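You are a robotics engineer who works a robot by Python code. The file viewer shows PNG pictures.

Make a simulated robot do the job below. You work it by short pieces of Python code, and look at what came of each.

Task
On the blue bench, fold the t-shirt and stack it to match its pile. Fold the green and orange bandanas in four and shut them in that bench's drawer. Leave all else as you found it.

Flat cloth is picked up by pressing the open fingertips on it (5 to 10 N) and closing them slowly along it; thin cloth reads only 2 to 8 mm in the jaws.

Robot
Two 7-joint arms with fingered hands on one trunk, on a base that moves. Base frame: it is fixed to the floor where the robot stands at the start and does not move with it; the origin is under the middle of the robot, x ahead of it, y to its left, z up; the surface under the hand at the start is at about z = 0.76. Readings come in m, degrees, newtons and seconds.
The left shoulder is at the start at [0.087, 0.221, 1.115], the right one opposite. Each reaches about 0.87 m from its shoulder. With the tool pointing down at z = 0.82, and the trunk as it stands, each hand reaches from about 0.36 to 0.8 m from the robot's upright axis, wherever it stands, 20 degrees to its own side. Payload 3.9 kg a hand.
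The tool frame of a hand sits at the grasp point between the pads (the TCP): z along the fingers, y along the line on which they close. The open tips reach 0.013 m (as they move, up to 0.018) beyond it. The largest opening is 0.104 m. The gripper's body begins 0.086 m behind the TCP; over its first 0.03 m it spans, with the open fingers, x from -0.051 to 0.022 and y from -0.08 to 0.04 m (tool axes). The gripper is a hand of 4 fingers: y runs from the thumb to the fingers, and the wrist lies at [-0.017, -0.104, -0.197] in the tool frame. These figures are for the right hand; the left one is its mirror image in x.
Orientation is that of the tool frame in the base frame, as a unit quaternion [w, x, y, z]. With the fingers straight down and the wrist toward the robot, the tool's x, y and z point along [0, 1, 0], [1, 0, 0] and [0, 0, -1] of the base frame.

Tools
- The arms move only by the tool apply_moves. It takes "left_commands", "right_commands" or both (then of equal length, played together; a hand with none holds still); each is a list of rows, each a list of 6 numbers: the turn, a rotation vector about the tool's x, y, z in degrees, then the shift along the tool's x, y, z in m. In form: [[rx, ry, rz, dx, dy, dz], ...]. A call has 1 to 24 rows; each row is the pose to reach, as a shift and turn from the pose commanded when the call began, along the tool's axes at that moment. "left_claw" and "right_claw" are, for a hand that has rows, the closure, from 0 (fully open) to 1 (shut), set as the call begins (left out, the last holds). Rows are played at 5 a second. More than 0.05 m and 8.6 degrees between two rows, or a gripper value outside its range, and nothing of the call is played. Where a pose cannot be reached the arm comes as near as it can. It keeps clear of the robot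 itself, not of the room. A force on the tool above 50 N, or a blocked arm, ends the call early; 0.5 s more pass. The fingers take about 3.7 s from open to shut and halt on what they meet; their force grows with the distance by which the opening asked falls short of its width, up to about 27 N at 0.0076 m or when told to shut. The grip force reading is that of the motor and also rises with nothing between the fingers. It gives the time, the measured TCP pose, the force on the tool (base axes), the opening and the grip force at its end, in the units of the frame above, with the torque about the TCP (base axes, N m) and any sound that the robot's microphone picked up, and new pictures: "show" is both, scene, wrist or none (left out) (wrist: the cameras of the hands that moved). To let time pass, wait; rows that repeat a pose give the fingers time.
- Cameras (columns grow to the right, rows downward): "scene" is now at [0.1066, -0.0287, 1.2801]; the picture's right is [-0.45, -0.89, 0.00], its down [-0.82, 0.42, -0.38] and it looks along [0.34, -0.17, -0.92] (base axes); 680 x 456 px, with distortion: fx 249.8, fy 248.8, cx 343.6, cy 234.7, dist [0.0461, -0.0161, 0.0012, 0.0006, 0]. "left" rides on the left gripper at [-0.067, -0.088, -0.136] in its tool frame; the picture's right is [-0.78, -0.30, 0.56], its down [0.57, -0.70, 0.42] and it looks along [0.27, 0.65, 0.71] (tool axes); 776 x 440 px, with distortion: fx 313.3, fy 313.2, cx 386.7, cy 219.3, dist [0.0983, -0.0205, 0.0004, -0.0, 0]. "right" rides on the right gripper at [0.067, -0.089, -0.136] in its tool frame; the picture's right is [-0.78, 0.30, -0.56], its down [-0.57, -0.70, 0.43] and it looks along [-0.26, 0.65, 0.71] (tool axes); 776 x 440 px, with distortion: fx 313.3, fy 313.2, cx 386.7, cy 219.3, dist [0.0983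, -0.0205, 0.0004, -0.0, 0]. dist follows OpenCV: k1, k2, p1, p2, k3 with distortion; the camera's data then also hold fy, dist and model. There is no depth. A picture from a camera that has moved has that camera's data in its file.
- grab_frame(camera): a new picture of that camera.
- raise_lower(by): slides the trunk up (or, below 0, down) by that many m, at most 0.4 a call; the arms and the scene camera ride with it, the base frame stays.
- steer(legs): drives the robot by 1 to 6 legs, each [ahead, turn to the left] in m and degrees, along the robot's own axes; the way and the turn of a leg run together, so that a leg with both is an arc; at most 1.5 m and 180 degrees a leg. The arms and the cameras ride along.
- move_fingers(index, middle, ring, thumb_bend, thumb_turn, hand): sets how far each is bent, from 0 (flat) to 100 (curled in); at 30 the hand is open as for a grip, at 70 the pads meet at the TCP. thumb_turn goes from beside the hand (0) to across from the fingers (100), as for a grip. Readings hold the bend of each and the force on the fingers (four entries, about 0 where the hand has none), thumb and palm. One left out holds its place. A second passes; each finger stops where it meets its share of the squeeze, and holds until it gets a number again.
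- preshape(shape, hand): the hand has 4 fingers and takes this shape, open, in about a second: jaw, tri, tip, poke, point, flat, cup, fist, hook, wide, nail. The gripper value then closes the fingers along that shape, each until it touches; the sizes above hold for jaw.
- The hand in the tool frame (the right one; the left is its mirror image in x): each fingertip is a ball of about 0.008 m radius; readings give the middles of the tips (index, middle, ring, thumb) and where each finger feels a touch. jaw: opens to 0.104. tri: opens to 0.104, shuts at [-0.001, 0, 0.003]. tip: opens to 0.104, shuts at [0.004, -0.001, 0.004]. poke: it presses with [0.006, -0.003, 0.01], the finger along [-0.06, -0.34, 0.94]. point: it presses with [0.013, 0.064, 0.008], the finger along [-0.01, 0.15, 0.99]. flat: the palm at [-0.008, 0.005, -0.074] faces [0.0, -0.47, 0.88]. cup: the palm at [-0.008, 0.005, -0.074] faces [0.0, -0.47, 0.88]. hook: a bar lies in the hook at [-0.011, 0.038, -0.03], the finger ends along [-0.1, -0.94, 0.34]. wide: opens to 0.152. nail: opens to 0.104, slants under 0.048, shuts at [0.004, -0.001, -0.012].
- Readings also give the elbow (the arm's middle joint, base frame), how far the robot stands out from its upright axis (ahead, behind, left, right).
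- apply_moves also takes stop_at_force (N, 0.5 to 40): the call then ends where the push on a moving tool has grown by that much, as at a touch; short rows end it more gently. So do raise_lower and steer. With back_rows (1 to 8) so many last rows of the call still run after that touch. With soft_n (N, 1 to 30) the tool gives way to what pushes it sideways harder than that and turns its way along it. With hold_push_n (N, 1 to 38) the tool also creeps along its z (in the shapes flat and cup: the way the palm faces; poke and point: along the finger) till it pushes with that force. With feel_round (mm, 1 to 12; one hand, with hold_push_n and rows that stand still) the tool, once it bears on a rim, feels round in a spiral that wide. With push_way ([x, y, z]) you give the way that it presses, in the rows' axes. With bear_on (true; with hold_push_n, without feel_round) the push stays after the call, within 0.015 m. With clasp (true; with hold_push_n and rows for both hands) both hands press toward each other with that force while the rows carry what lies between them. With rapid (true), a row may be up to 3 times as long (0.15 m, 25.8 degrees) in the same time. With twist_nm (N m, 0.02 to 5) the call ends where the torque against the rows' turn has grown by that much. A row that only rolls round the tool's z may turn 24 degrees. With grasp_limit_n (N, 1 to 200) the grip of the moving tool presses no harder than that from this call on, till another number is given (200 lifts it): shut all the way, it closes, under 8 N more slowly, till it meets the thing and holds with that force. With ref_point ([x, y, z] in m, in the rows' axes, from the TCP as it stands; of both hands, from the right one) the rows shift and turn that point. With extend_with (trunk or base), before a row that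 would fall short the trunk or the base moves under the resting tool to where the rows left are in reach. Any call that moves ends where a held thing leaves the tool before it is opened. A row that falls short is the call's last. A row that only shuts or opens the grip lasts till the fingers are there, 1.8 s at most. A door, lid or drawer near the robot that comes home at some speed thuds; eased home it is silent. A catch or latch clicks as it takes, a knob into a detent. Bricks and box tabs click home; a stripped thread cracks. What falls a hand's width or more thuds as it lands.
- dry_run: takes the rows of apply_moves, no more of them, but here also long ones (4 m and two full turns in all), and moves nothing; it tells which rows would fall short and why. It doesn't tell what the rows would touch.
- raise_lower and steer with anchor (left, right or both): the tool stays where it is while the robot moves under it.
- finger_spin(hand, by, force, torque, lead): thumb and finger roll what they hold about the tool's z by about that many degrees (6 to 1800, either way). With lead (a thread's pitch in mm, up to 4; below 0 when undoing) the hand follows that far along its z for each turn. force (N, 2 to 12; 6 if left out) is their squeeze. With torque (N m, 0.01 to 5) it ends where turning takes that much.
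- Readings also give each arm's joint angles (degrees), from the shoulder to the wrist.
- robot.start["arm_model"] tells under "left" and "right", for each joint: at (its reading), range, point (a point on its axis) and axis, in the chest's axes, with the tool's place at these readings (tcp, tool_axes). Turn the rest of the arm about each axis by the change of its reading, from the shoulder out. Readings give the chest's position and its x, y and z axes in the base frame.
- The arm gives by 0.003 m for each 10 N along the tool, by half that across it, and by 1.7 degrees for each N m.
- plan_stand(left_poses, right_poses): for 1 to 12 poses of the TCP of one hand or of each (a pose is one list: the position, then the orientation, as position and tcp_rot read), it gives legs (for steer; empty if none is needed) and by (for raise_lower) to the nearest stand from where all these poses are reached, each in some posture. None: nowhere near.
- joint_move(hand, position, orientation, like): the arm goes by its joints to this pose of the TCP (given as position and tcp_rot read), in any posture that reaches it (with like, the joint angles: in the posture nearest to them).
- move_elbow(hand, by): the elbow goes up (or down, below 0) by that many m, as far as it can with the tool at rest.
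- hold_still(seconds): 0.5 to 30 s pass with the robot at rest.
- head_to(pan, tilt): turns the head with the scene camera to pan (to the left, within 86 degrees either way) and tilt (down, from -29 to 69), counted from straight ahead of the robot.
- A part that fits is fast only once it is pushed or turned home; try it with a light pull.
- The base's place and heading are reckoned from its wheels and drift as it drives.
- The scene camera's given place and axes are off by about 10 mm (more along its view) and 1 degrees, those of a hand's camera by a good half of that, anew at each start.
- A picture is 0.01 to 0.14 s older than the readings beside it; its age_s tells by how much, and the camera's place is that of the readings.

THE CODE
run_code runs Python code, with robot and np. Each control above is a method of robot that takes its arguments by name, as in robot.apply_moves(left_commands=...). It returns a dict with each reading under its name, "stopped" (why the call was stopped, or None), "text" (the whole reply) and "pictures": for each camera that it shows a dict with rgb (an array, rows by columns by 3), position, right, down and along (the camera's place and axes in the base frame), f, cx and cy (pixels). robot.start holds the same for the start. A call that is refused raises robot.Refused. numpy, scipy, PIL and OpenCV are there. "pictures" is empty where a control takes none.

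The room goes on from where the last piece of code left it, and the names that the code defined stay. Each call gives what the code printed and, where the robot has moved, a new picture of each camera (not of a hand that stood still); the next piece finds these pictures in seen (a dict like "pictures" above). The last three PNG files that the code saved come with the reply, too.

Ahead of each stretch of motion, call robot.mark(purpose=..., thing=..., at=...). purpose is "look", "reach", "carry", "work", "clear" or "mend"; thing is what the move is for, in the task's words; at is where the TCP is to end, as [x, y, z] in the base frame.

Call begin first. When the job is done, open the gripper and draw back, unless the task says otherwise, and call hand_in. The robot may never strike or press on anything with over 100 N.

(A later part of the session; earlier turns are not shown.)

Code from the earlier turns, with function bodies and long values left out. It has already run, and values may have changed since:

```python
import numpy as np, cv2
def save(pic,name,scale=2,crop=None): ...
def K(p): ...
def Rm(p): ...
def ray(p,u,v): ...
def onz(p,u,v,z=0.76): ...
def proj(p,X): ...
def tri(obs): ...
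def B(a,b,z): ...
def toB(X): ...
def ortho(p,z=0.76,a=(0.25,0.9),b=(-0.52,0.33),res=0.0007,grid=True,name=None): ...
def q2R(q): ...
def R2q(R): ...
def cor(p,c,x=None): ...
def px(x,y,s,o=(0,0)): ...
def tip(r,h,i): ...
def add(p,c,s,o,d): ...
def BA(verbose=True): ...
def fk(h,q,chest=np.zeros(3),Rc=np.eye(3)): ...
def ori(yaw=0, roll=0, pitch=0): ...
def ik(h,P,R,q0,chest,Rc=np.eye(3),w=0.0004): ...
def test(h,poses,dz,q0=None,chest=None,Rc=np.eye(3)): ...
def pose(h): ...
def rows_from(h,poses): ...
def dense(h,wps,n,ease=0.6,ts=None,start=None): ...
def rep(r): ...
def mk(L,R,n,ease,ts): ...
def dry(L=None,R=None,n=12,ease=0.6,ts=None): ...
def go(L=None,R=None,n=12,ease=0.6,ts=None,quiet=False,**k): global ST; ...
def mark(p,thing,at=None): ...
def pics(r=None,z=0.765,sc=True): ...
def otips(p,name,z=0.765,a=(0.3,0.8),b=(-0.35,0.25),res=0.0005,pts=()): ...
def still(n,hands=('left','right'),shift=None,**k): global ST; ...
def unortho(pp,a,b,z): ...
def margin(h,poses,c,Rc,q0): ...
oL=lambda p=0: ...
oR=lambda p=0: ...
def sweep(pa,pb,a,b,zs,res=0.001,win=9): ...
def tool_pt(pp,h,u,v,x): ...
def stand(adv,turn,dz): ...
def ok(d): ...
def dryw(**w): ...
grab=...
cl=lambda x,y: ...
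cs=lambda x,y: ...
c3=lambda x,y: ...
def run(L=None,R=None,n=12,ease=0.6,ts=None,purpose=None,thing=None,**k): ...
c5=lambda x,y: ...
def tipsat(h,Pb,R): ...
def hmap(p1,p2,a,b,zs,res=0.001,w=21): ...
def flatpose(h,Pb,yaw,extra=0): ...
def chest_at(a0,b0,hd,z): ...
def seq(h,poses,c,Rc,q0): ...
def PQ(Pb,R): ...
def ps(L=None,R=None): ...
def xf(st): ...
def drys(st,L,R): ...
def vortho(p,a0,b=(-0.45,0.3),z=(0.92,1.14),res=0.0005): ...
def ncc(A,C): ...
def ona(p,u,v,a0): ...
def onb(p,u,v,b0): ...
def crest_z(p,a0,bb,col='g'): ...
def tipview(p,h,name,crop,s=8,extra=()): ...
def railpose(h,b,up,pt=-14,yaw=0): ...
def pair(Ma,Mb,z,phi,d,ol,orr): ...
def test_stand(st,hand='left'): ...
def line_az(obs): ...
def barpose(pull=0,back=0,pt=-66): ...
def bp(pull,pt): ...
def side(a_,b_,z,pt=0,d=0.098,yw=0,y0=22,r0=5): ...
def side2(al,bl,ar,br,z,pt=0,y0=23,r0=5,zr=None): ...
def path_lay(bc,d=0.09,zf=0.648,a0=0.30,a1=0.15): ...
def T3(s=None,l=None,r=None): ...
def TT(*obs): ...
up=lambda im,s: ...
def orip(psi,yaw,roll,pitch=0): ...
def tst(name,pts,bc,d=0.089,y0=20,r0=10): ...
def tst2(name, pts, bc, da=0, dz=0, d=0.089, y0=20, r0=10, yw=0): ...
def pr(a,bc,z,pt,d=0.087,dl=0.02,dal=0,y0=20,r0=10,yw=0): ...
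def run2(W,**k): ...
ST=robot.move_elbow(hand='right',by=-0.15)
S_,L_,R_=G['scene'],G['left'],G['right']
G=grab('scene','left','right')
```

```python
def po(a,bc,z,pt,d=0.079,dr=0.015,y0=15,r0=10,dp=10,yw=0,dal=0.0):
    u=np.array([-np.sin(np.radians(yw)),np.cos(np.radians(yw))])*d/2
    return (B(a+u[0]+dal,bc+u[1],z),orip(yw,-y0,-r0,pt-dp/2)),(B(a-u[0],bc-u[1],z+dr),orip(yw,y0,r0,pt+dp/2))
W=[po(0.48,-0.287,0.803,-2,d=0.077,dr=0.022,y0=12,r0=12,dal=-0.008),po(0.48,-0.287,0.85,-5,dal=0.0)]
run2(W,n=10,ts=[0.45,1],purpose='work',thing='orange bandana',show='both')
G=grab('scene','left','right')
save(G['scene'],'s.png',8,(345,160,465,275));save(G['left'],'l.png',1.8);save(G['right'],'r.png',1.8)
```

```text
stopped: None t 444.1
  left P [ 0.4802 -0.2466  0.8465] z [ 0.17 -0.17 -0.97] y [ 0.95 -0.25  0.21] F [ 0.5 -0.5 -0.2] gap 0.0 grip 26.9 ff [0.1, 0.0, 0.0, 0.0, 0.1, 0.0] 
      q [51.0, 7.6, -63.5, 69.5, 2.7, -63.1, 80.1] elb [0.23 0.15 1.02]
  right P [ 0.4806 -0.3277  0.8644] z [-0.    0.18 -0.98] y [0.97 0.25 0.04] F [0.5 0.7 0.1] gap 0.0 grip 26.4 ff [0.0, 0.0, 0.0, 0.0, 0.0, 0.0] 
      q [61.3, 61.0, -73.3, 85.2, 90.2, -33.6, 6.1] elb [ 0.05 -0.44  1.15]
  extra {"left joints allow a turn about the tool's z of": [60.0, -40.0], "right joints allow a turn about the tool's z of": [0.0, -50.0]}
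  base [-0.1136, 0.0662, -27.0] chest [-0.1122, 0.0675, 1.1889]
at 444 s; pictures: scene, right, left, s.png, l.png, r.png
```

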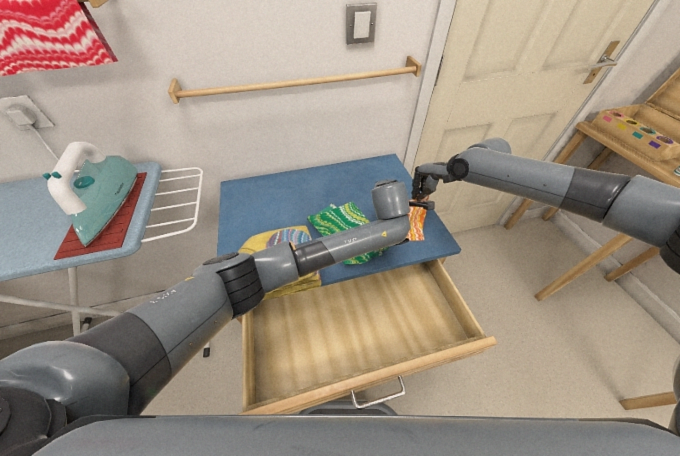

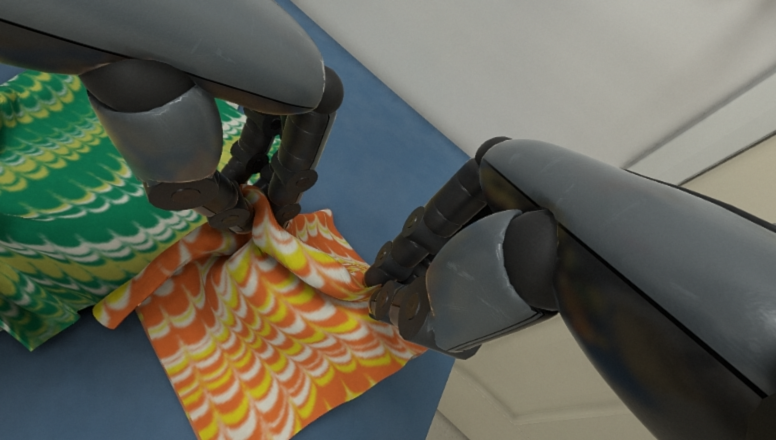

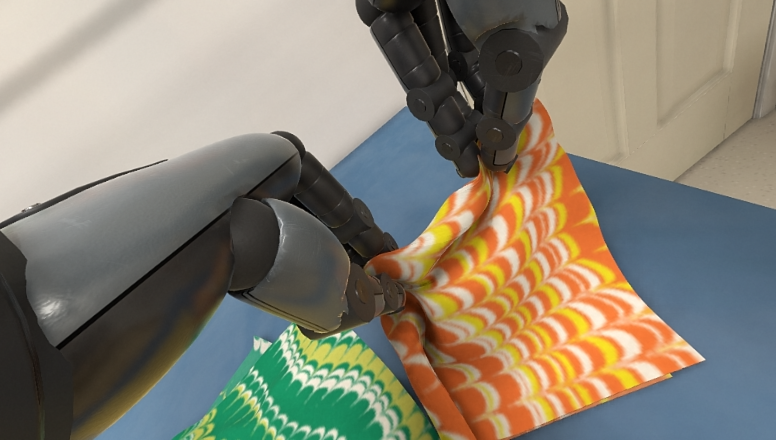

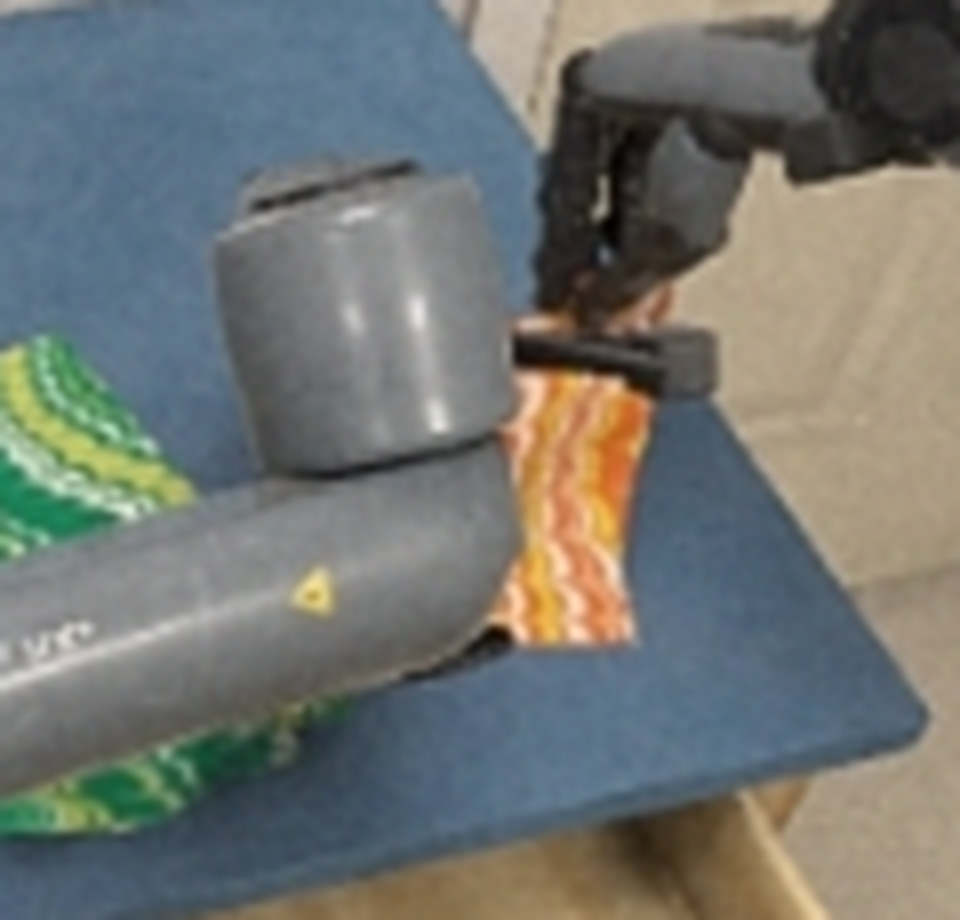

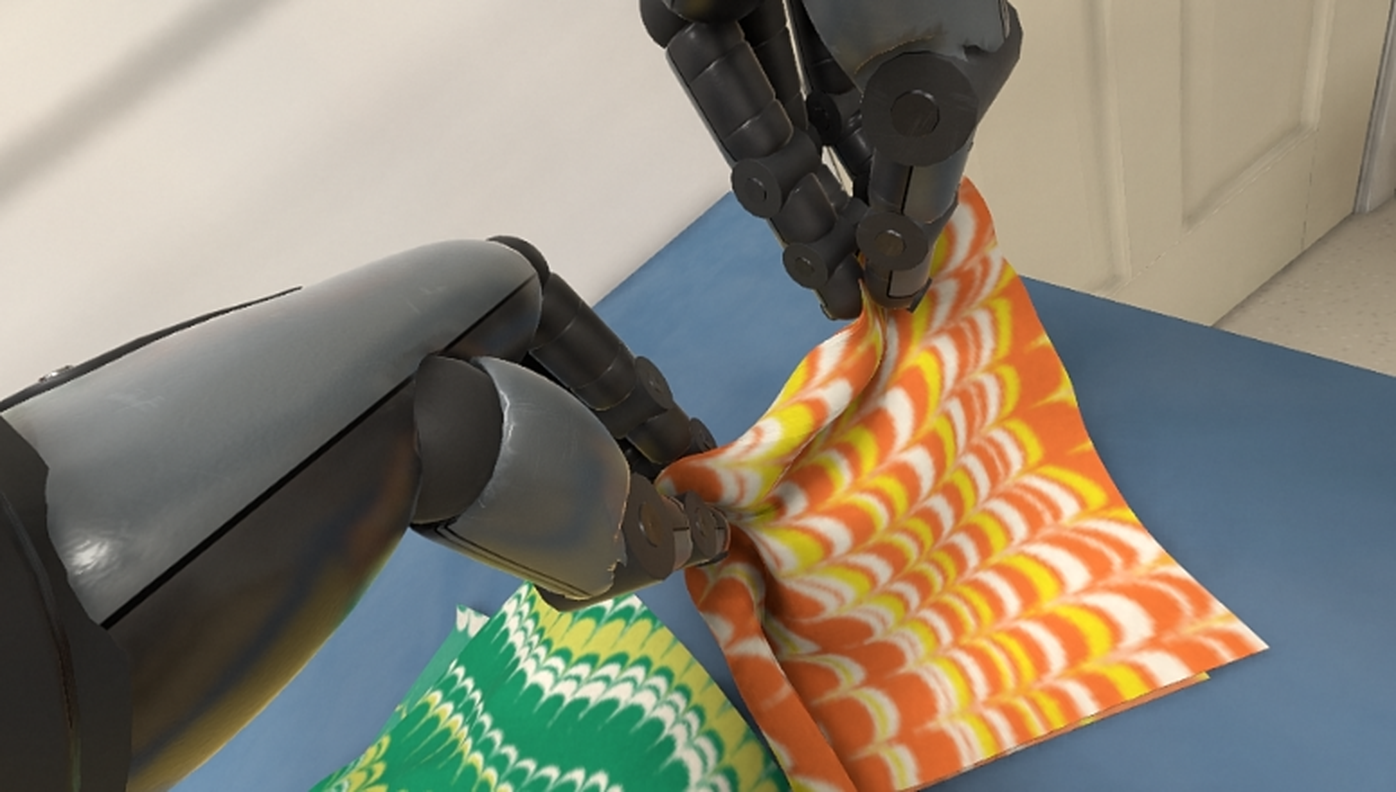

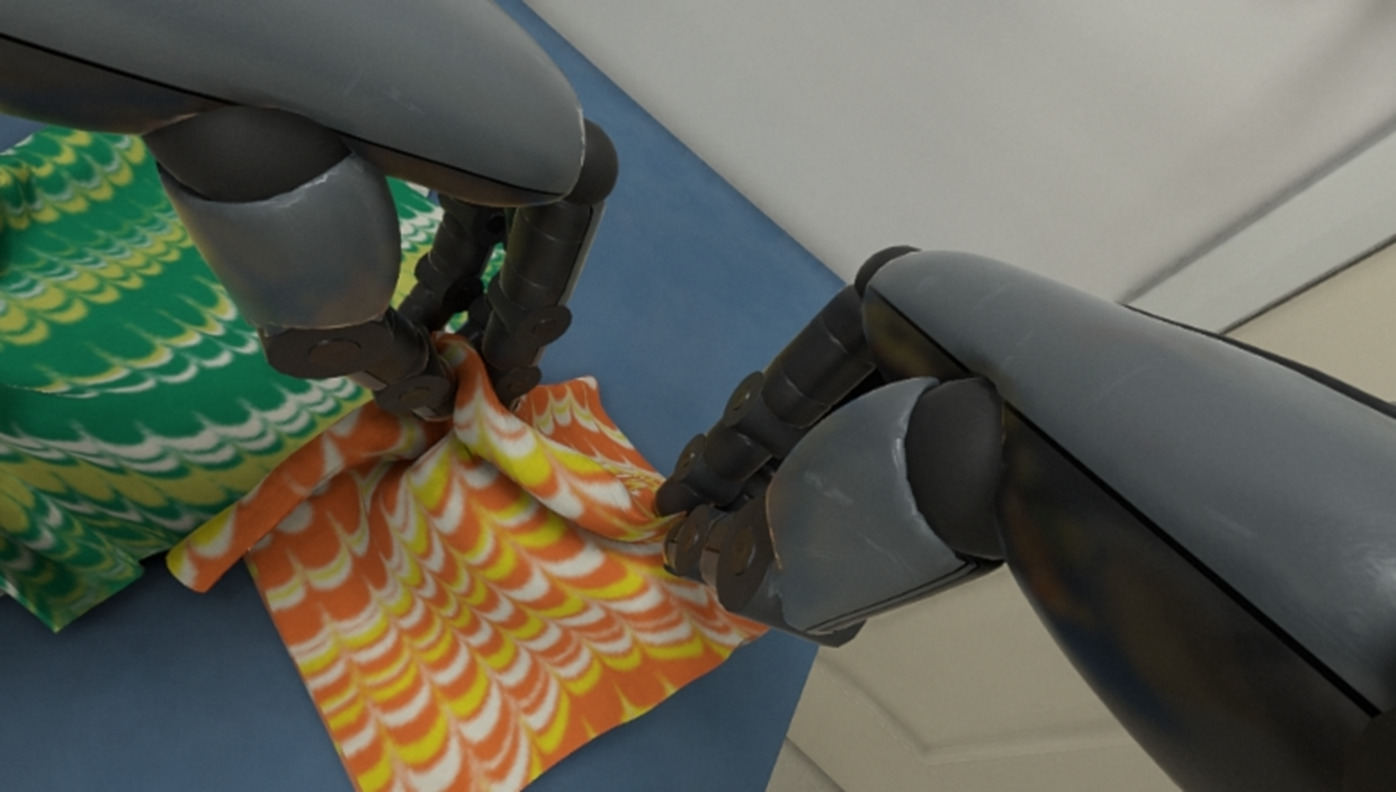

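```python
W=[po(0.483,-0.287,0.885,-12,d=0.080),po(0.49,-0.287,0.905,-20,d=0.080)]
run2(W,n=7,purpose='work',thing='orange bandana',show='both')
G=grab('scene','left','right')
save(G['scene'],'s.png',8,(345,150,465,275));save(G['left'],'l.png',1.8);save(G['right'],'r.png',1.8)
```

```text
stopped: None t 446.3
  left P [ 0.4896 -0.2469  0.9045] z [ 0.42 -0.17 -0.89] y [ 0.85 -0.26  0.45] F [0.7 0.9 0.3] gap 0.0 grip 27.1 ff [0.1, 0.0, 0.0, 0.0, 0.0, 0.0] 
      q [52.3, 10.8, -67.1, 75.3, -11.4, -66.1, 85.5] elb [0.24 0.17 1.02]
  right P [ 0.4904 -0.3258  0.9206] z [ 0.25  0.17 -0.95] y [0.92 0.25 0.29] F [0.3 0.2 0.3] gap 0.0 grip 27.3 ff [0.1, 0.1, 0.0, 0.0, 0.0, 0.0] 
      q [57.1, 68.8, -70.4, 96.8, 72.6, -20.1, 18.3] elb [ 0.01 -0.46  1.16]
  extra {"left joints allow a turn about the tool's z of": [80.0, -50.0], "right joints allow a turn about the tool's z of": [0.0, 0.0]}
  base [-0.1136, 0.0662, -27.0] chest [-0.112, 0.0679, 1.1887]
at 447 s; pictures: scene, right, left, s.png, l.png, r.png
```

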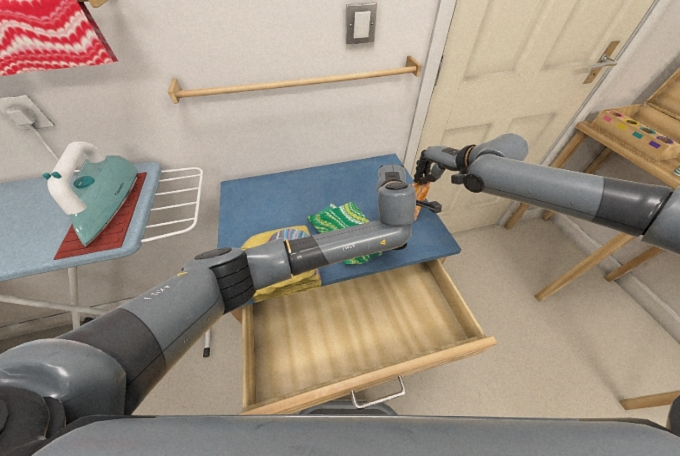

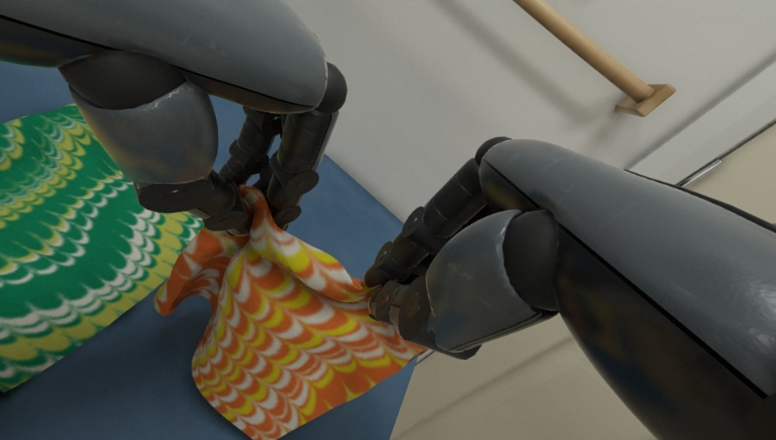

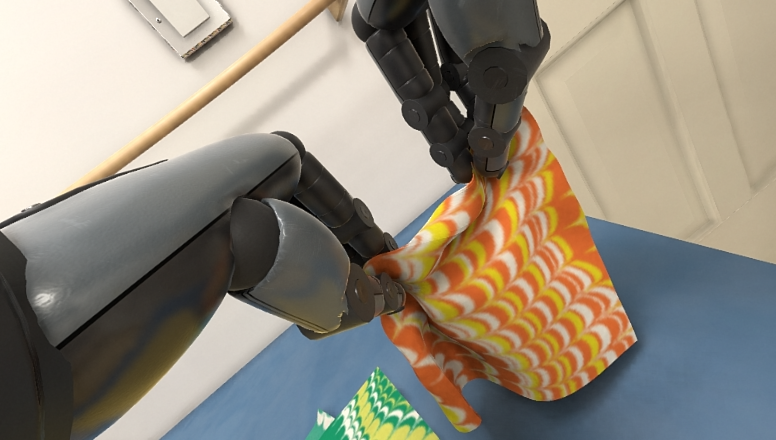

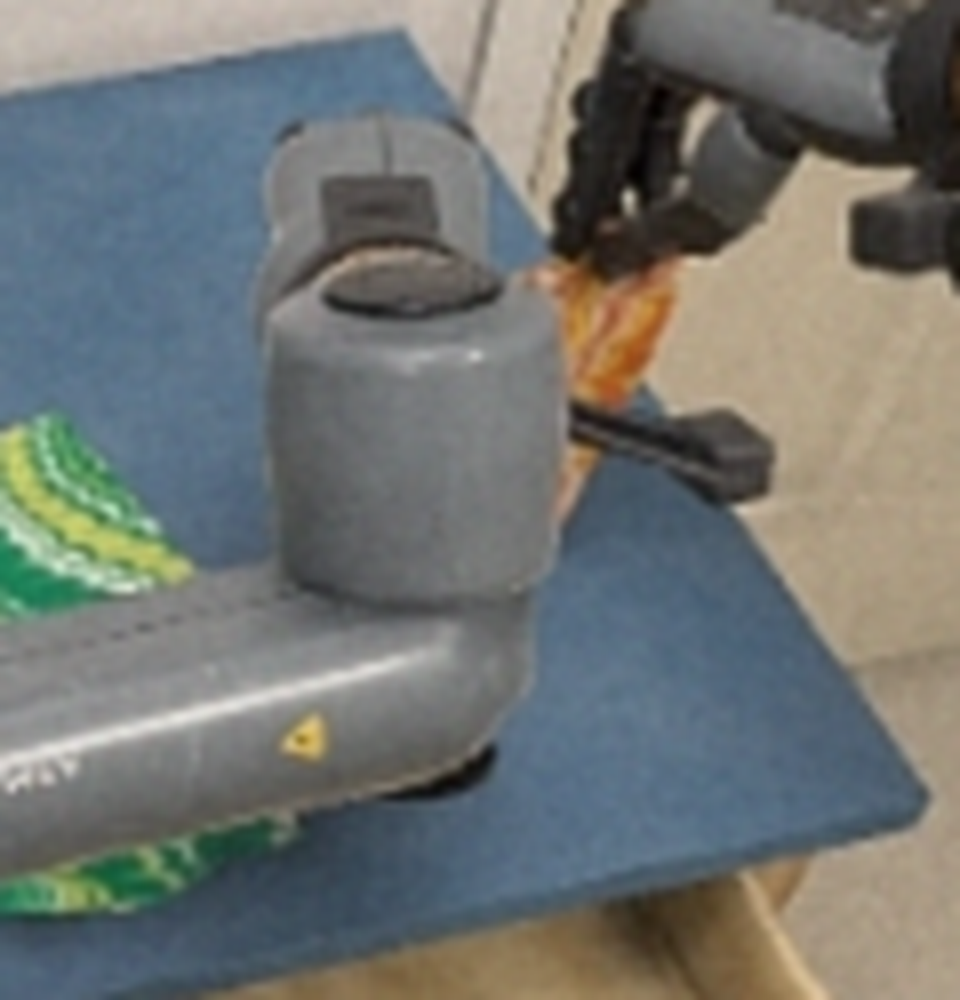

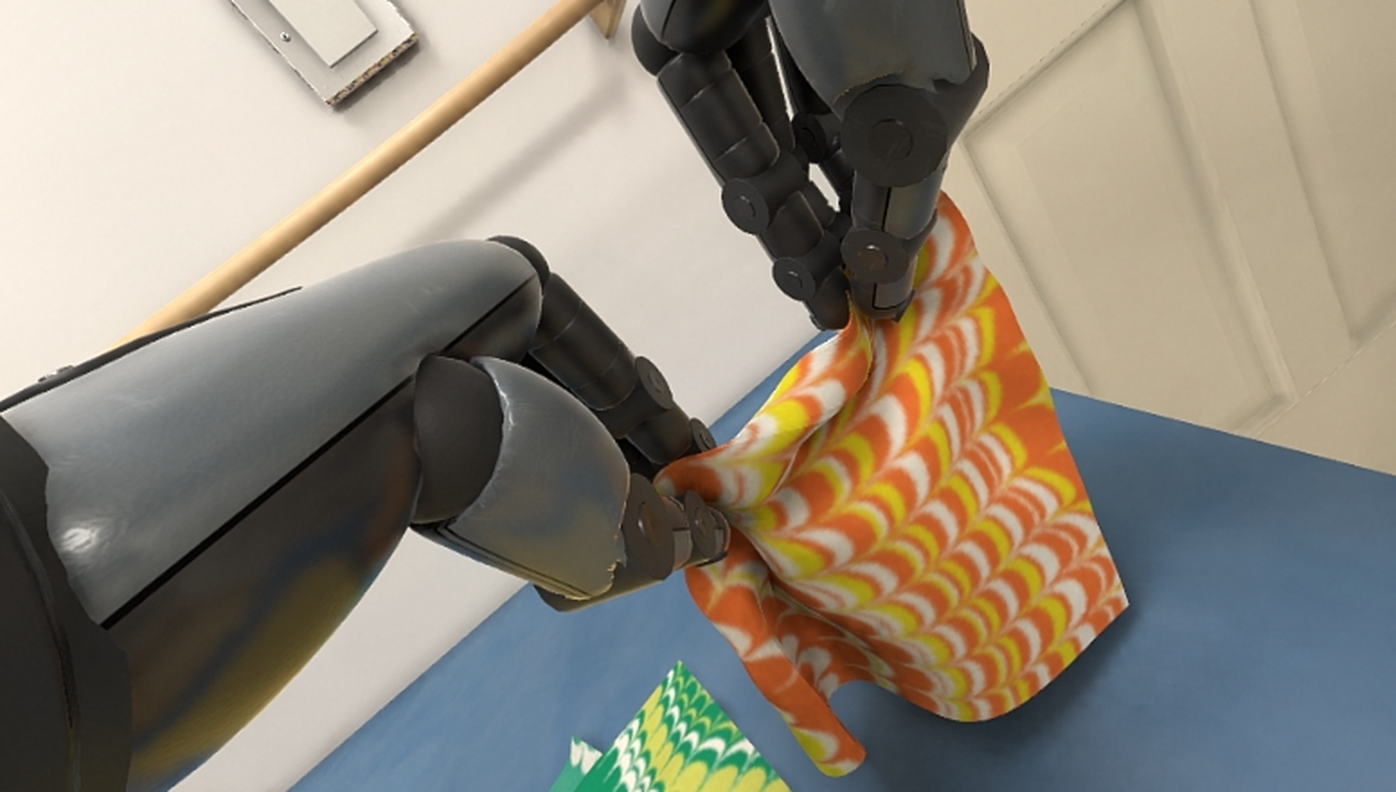

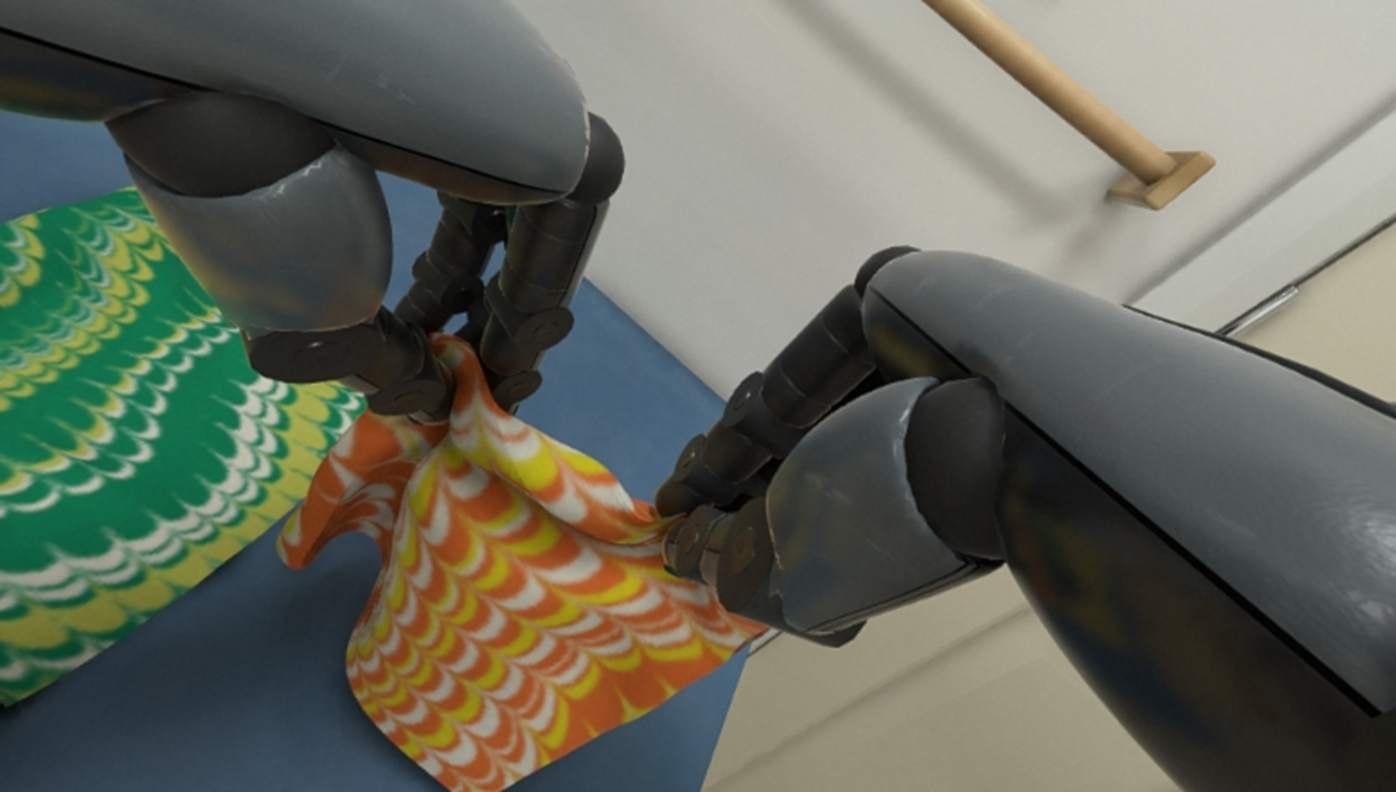

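```python
S_,L_,R_=G['scene'],G['left'],G['right']
for nm,l,r in [('right corner',(1128,604),(470,806)),('bulge',(985,720),(347,670)),('valley',(855,681),(362,533)),('left corner',(855,772),(300,570)),('spine right',(945,190),(765,632)),('apex left',(660,478),(447,335)),('apex mid',(800,385),(590,480))]:
    print(nm,TT((L_,*px(*l,1.8)),(R_,*px(*r,1.8))))
```

```text
right corner (array([ 0.448, -0.33 ,  0.802]), array([0.0022, 0.0022]))
bulge (array([ 0.448, -0.272,  0.809]), array([0.0001, 0.0001]))
valley (array([ 0.463, -0.248,  0.838]), array([0.0033, 0.0033]))
left corner (array([ 0.463, -0.232,  0.805]), array([0.0019, 0.0019]))
spine right (array([ 0.45 , -0.344,  0.943]), array([0.0024, 0.0024]))
apex left (array([ 0.46 , -0.247,  0.933]), array([0.0021, 0.0021]))
apex mid (array([ 0.471, -0.293,  0.92 ]), array([0.0005, 0.0005]))
at 447 s; pictures: none, as the robot has not moved
```

```python
k=dict(d=0.081,y0=17,r0=7,yw=-17)
W=[po(0.535,-0.308,0.893,-27,**k),po(0.53,-0.31,0.868,-28,**k),po(0.47,-0.30,0.848,-27,**k),po(0.40,-0.288,0.815,-24,dal=0.005,dr=0.010,**k),po(0.335,-0.276,0.792,-20,dal=0.012,dr=0.003,**k)]
run2(W,n=22,purpose='work',thing='orange bandana',show='both')
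G=grab('scene','left','right')
save(G['scene'],'s.png',8,(345,160,475,290));save(G['left'],'l.png',1.8);save(G['right'],'r.png',1.8)
```

```text
stopped: None t 451.8
  left P [ 0.3591 -0.2378  0.7929] z [ 0.37 -0.24 -0.9 ] y [ 0.73 -0.53  0.44] F [ 0.5 -0.9  0.2] gap 0.0 grip 27.5 ff [0.0, 0.0, 0.0, 0.0, 0.1, 0.0] 
      q [38.1, 16.1, -79.1, 84.9, -26.2, -56.3, 87.5] elb [0.2  0.22 0.97]
  right P [ 0.3232 -0.315   0.795 ] z [ 0.29  0.05 -0.96] y [0.96 0.01 0.29] F [1.1 2.  1.4] gap 0.0 grip 26.6 ff [0.0, 0.0, 0.0, 0.0, 0.0, 0.0] 
      q [1.3, 64.1, -41.3, 114.6, -1.1, -27.1, 63.3] elb [-0.15 -0.44  1.04]
  extra {"left joints allow a turn about the tool's z of": [160.0, -40.0], "right joints allow a turn about the tool's z of": [40.0, -320.0]}
  base [-0.1136, 0.0662, -27.0] chest [-0.1126, 0.0679, 1.1884]
at 452 s; pictures: scene, right, left, s.png, l.png, r.png
```

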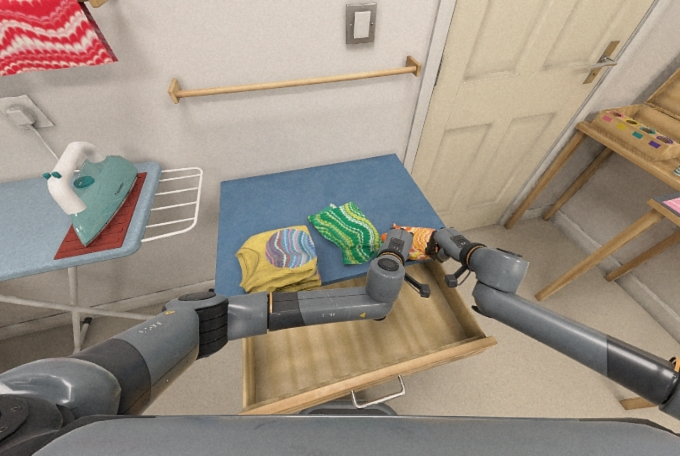

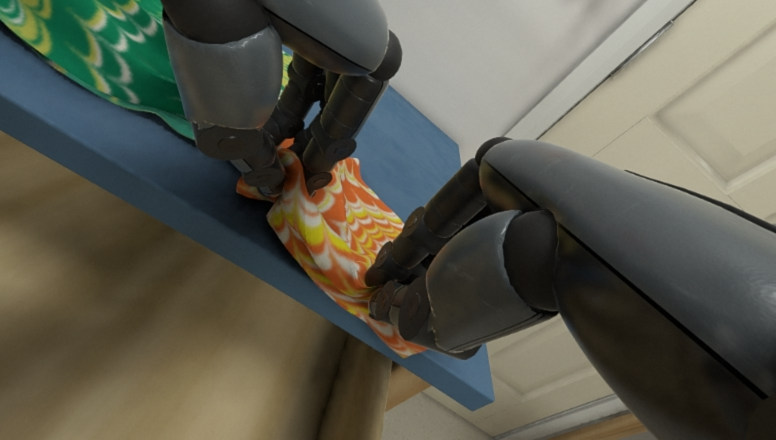

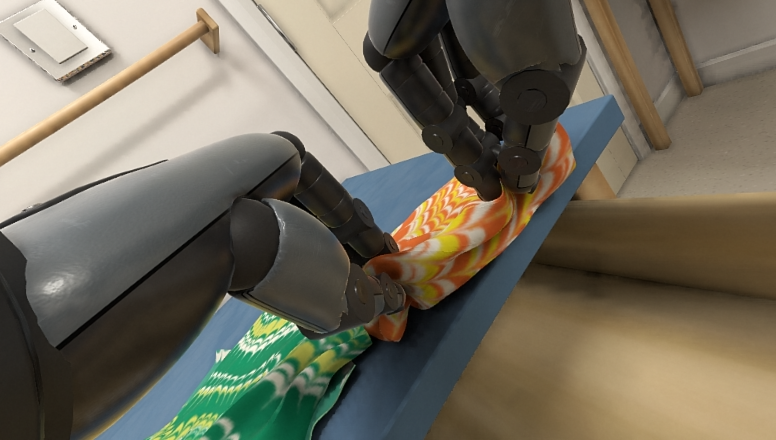

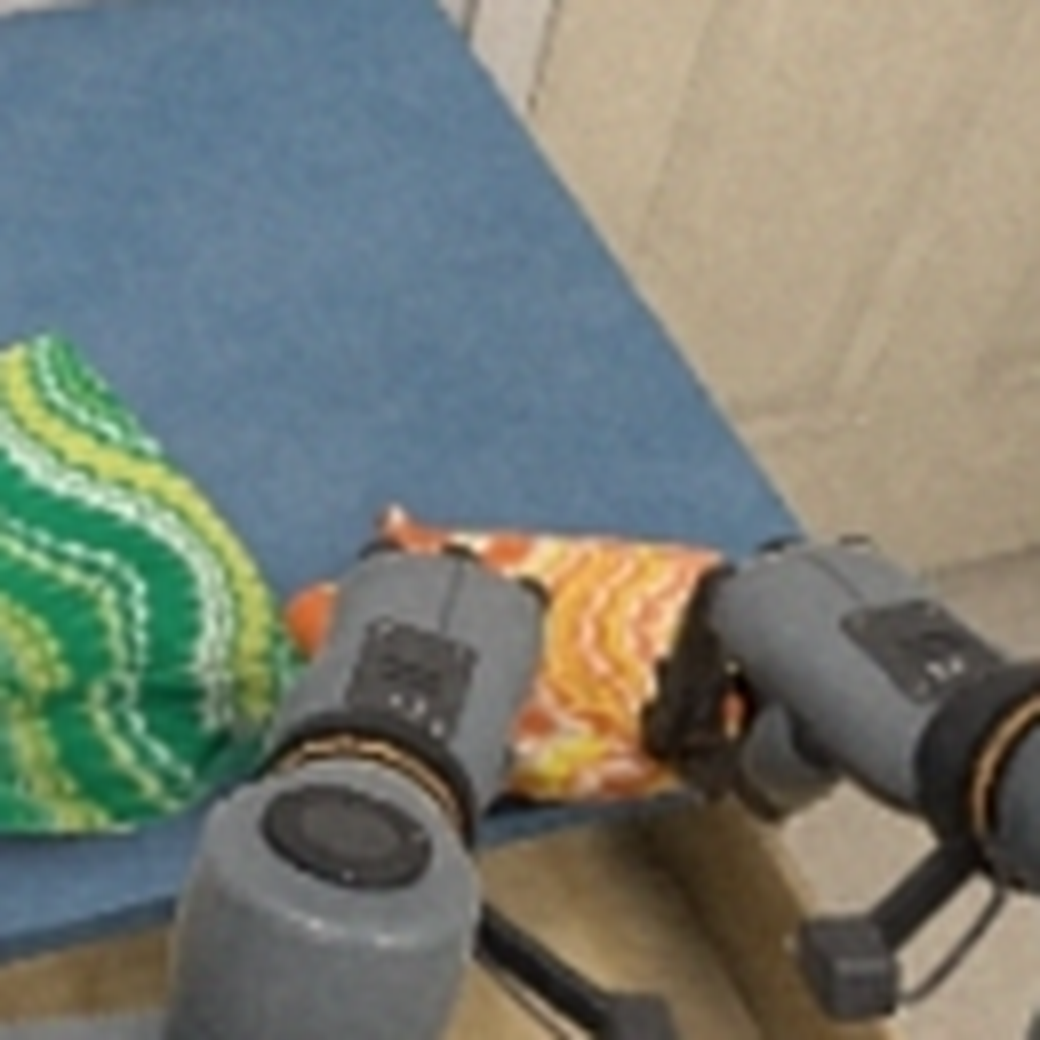

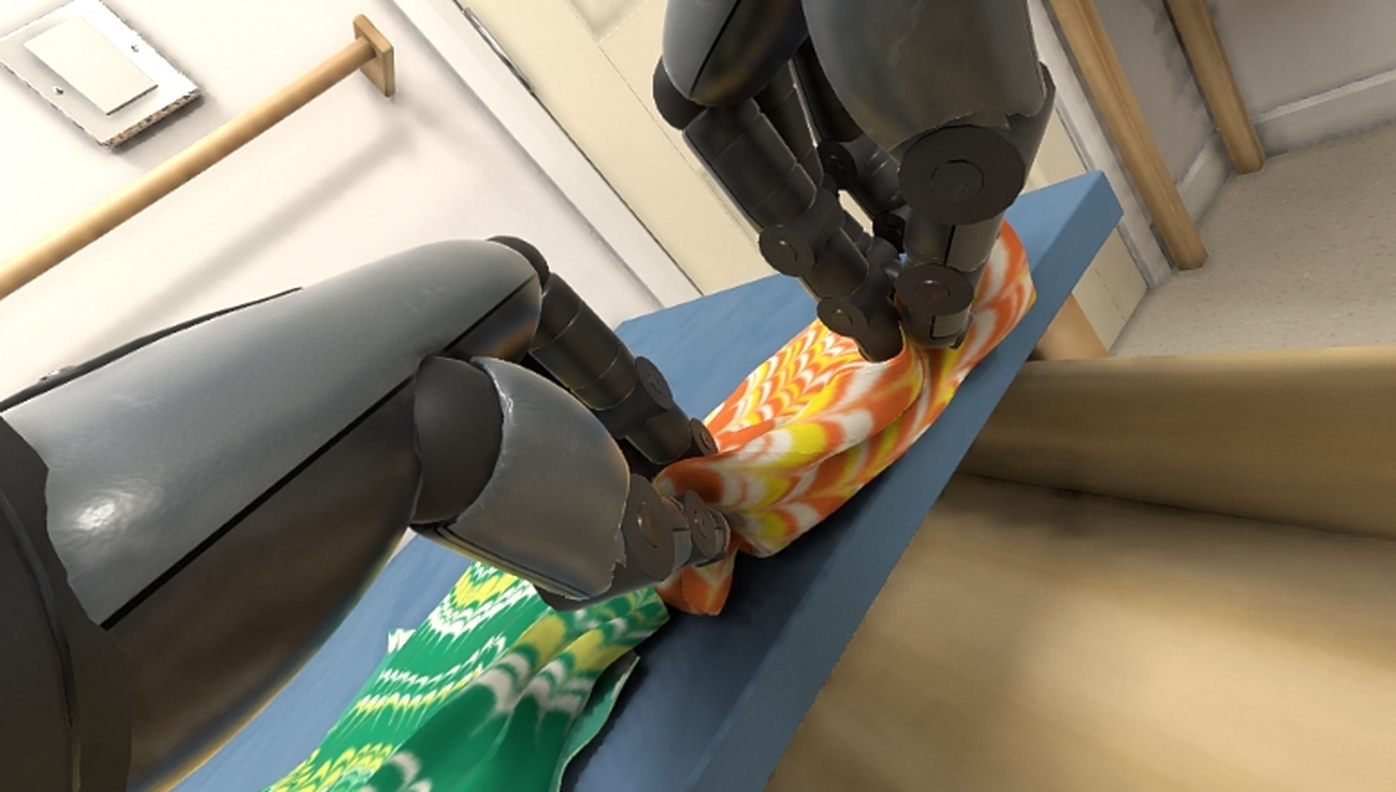

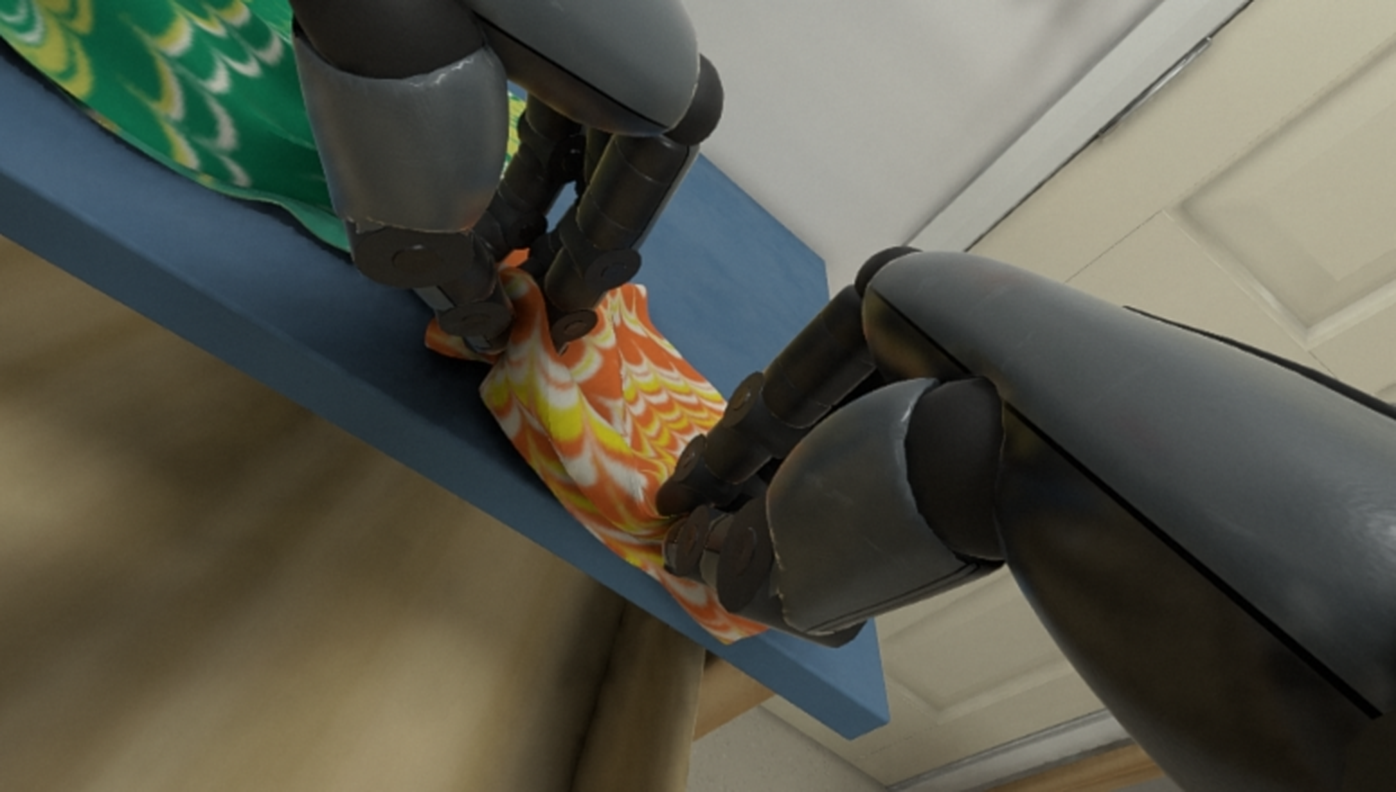

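```python
k=dict(d=0.079,y0=17,r0=7,yw=-17,dal=0.006,dr=0.002)
W=[po(0.285,-0.263,0.786,-20,**k),po(0.24,-0.252,0.748,-20,**k),po(0.217,-0.246,0.708,-17,**k),po(0.195,-0.242,0.678,-12,**k)]
run2(W,n=16,purpose='carry',thing='orange bandana',show='both')
G=grab('scene','left','right')
save(G['scene'],'s.png',7,(340,220,490,370));save(G['left'],'l.png',1.8);save(G['right'],'r.png',1.8)
```

```text
stopped: None t 455.4
  left P [ 0.2123 -0.2036  0.6772] z [ 0.24 -0.2  -0.95] y [ 0.78 -0.54  0.31] F [ 0.5 -0.2  0. ] gap 0.0 grip 27.1 ff [0.1, 0.0, 0.0, 0.0, 0.0, 0.0] 
      q [24.3, 13.0, -90.5, 82.1, -36.2, -60.4, 97.9] elb [0.13 0.23 0.93]
  right P [ 0.1826 -0.2806  0.6801] z [ 0.15  0.08 -0.99] y [ 0.99 -0.    0.15] F [0.6 0.4 0.7] gap 0.0 grip 27.2 ff [0.0, 0.0, 0.0, 0.0, 0.0, 0.1] 
      q [-21.5, 56.4, -38.9, 111.4, -19.2, -20.0, 66.1] elb [-0.24 -0.39  1.02]
  extra {"left joints allow a turn about the tool's z of": [170.0, -40.0], "right joints allow a turn about the tool's z of": [30.0, -310.0]}
  base [-0.1136, 0.0662, -27.0] chest [-0.1122, 0.0677, 1.1891]
at 455 s; pictures: scene, right, left, s.png, l.png, r.png
```

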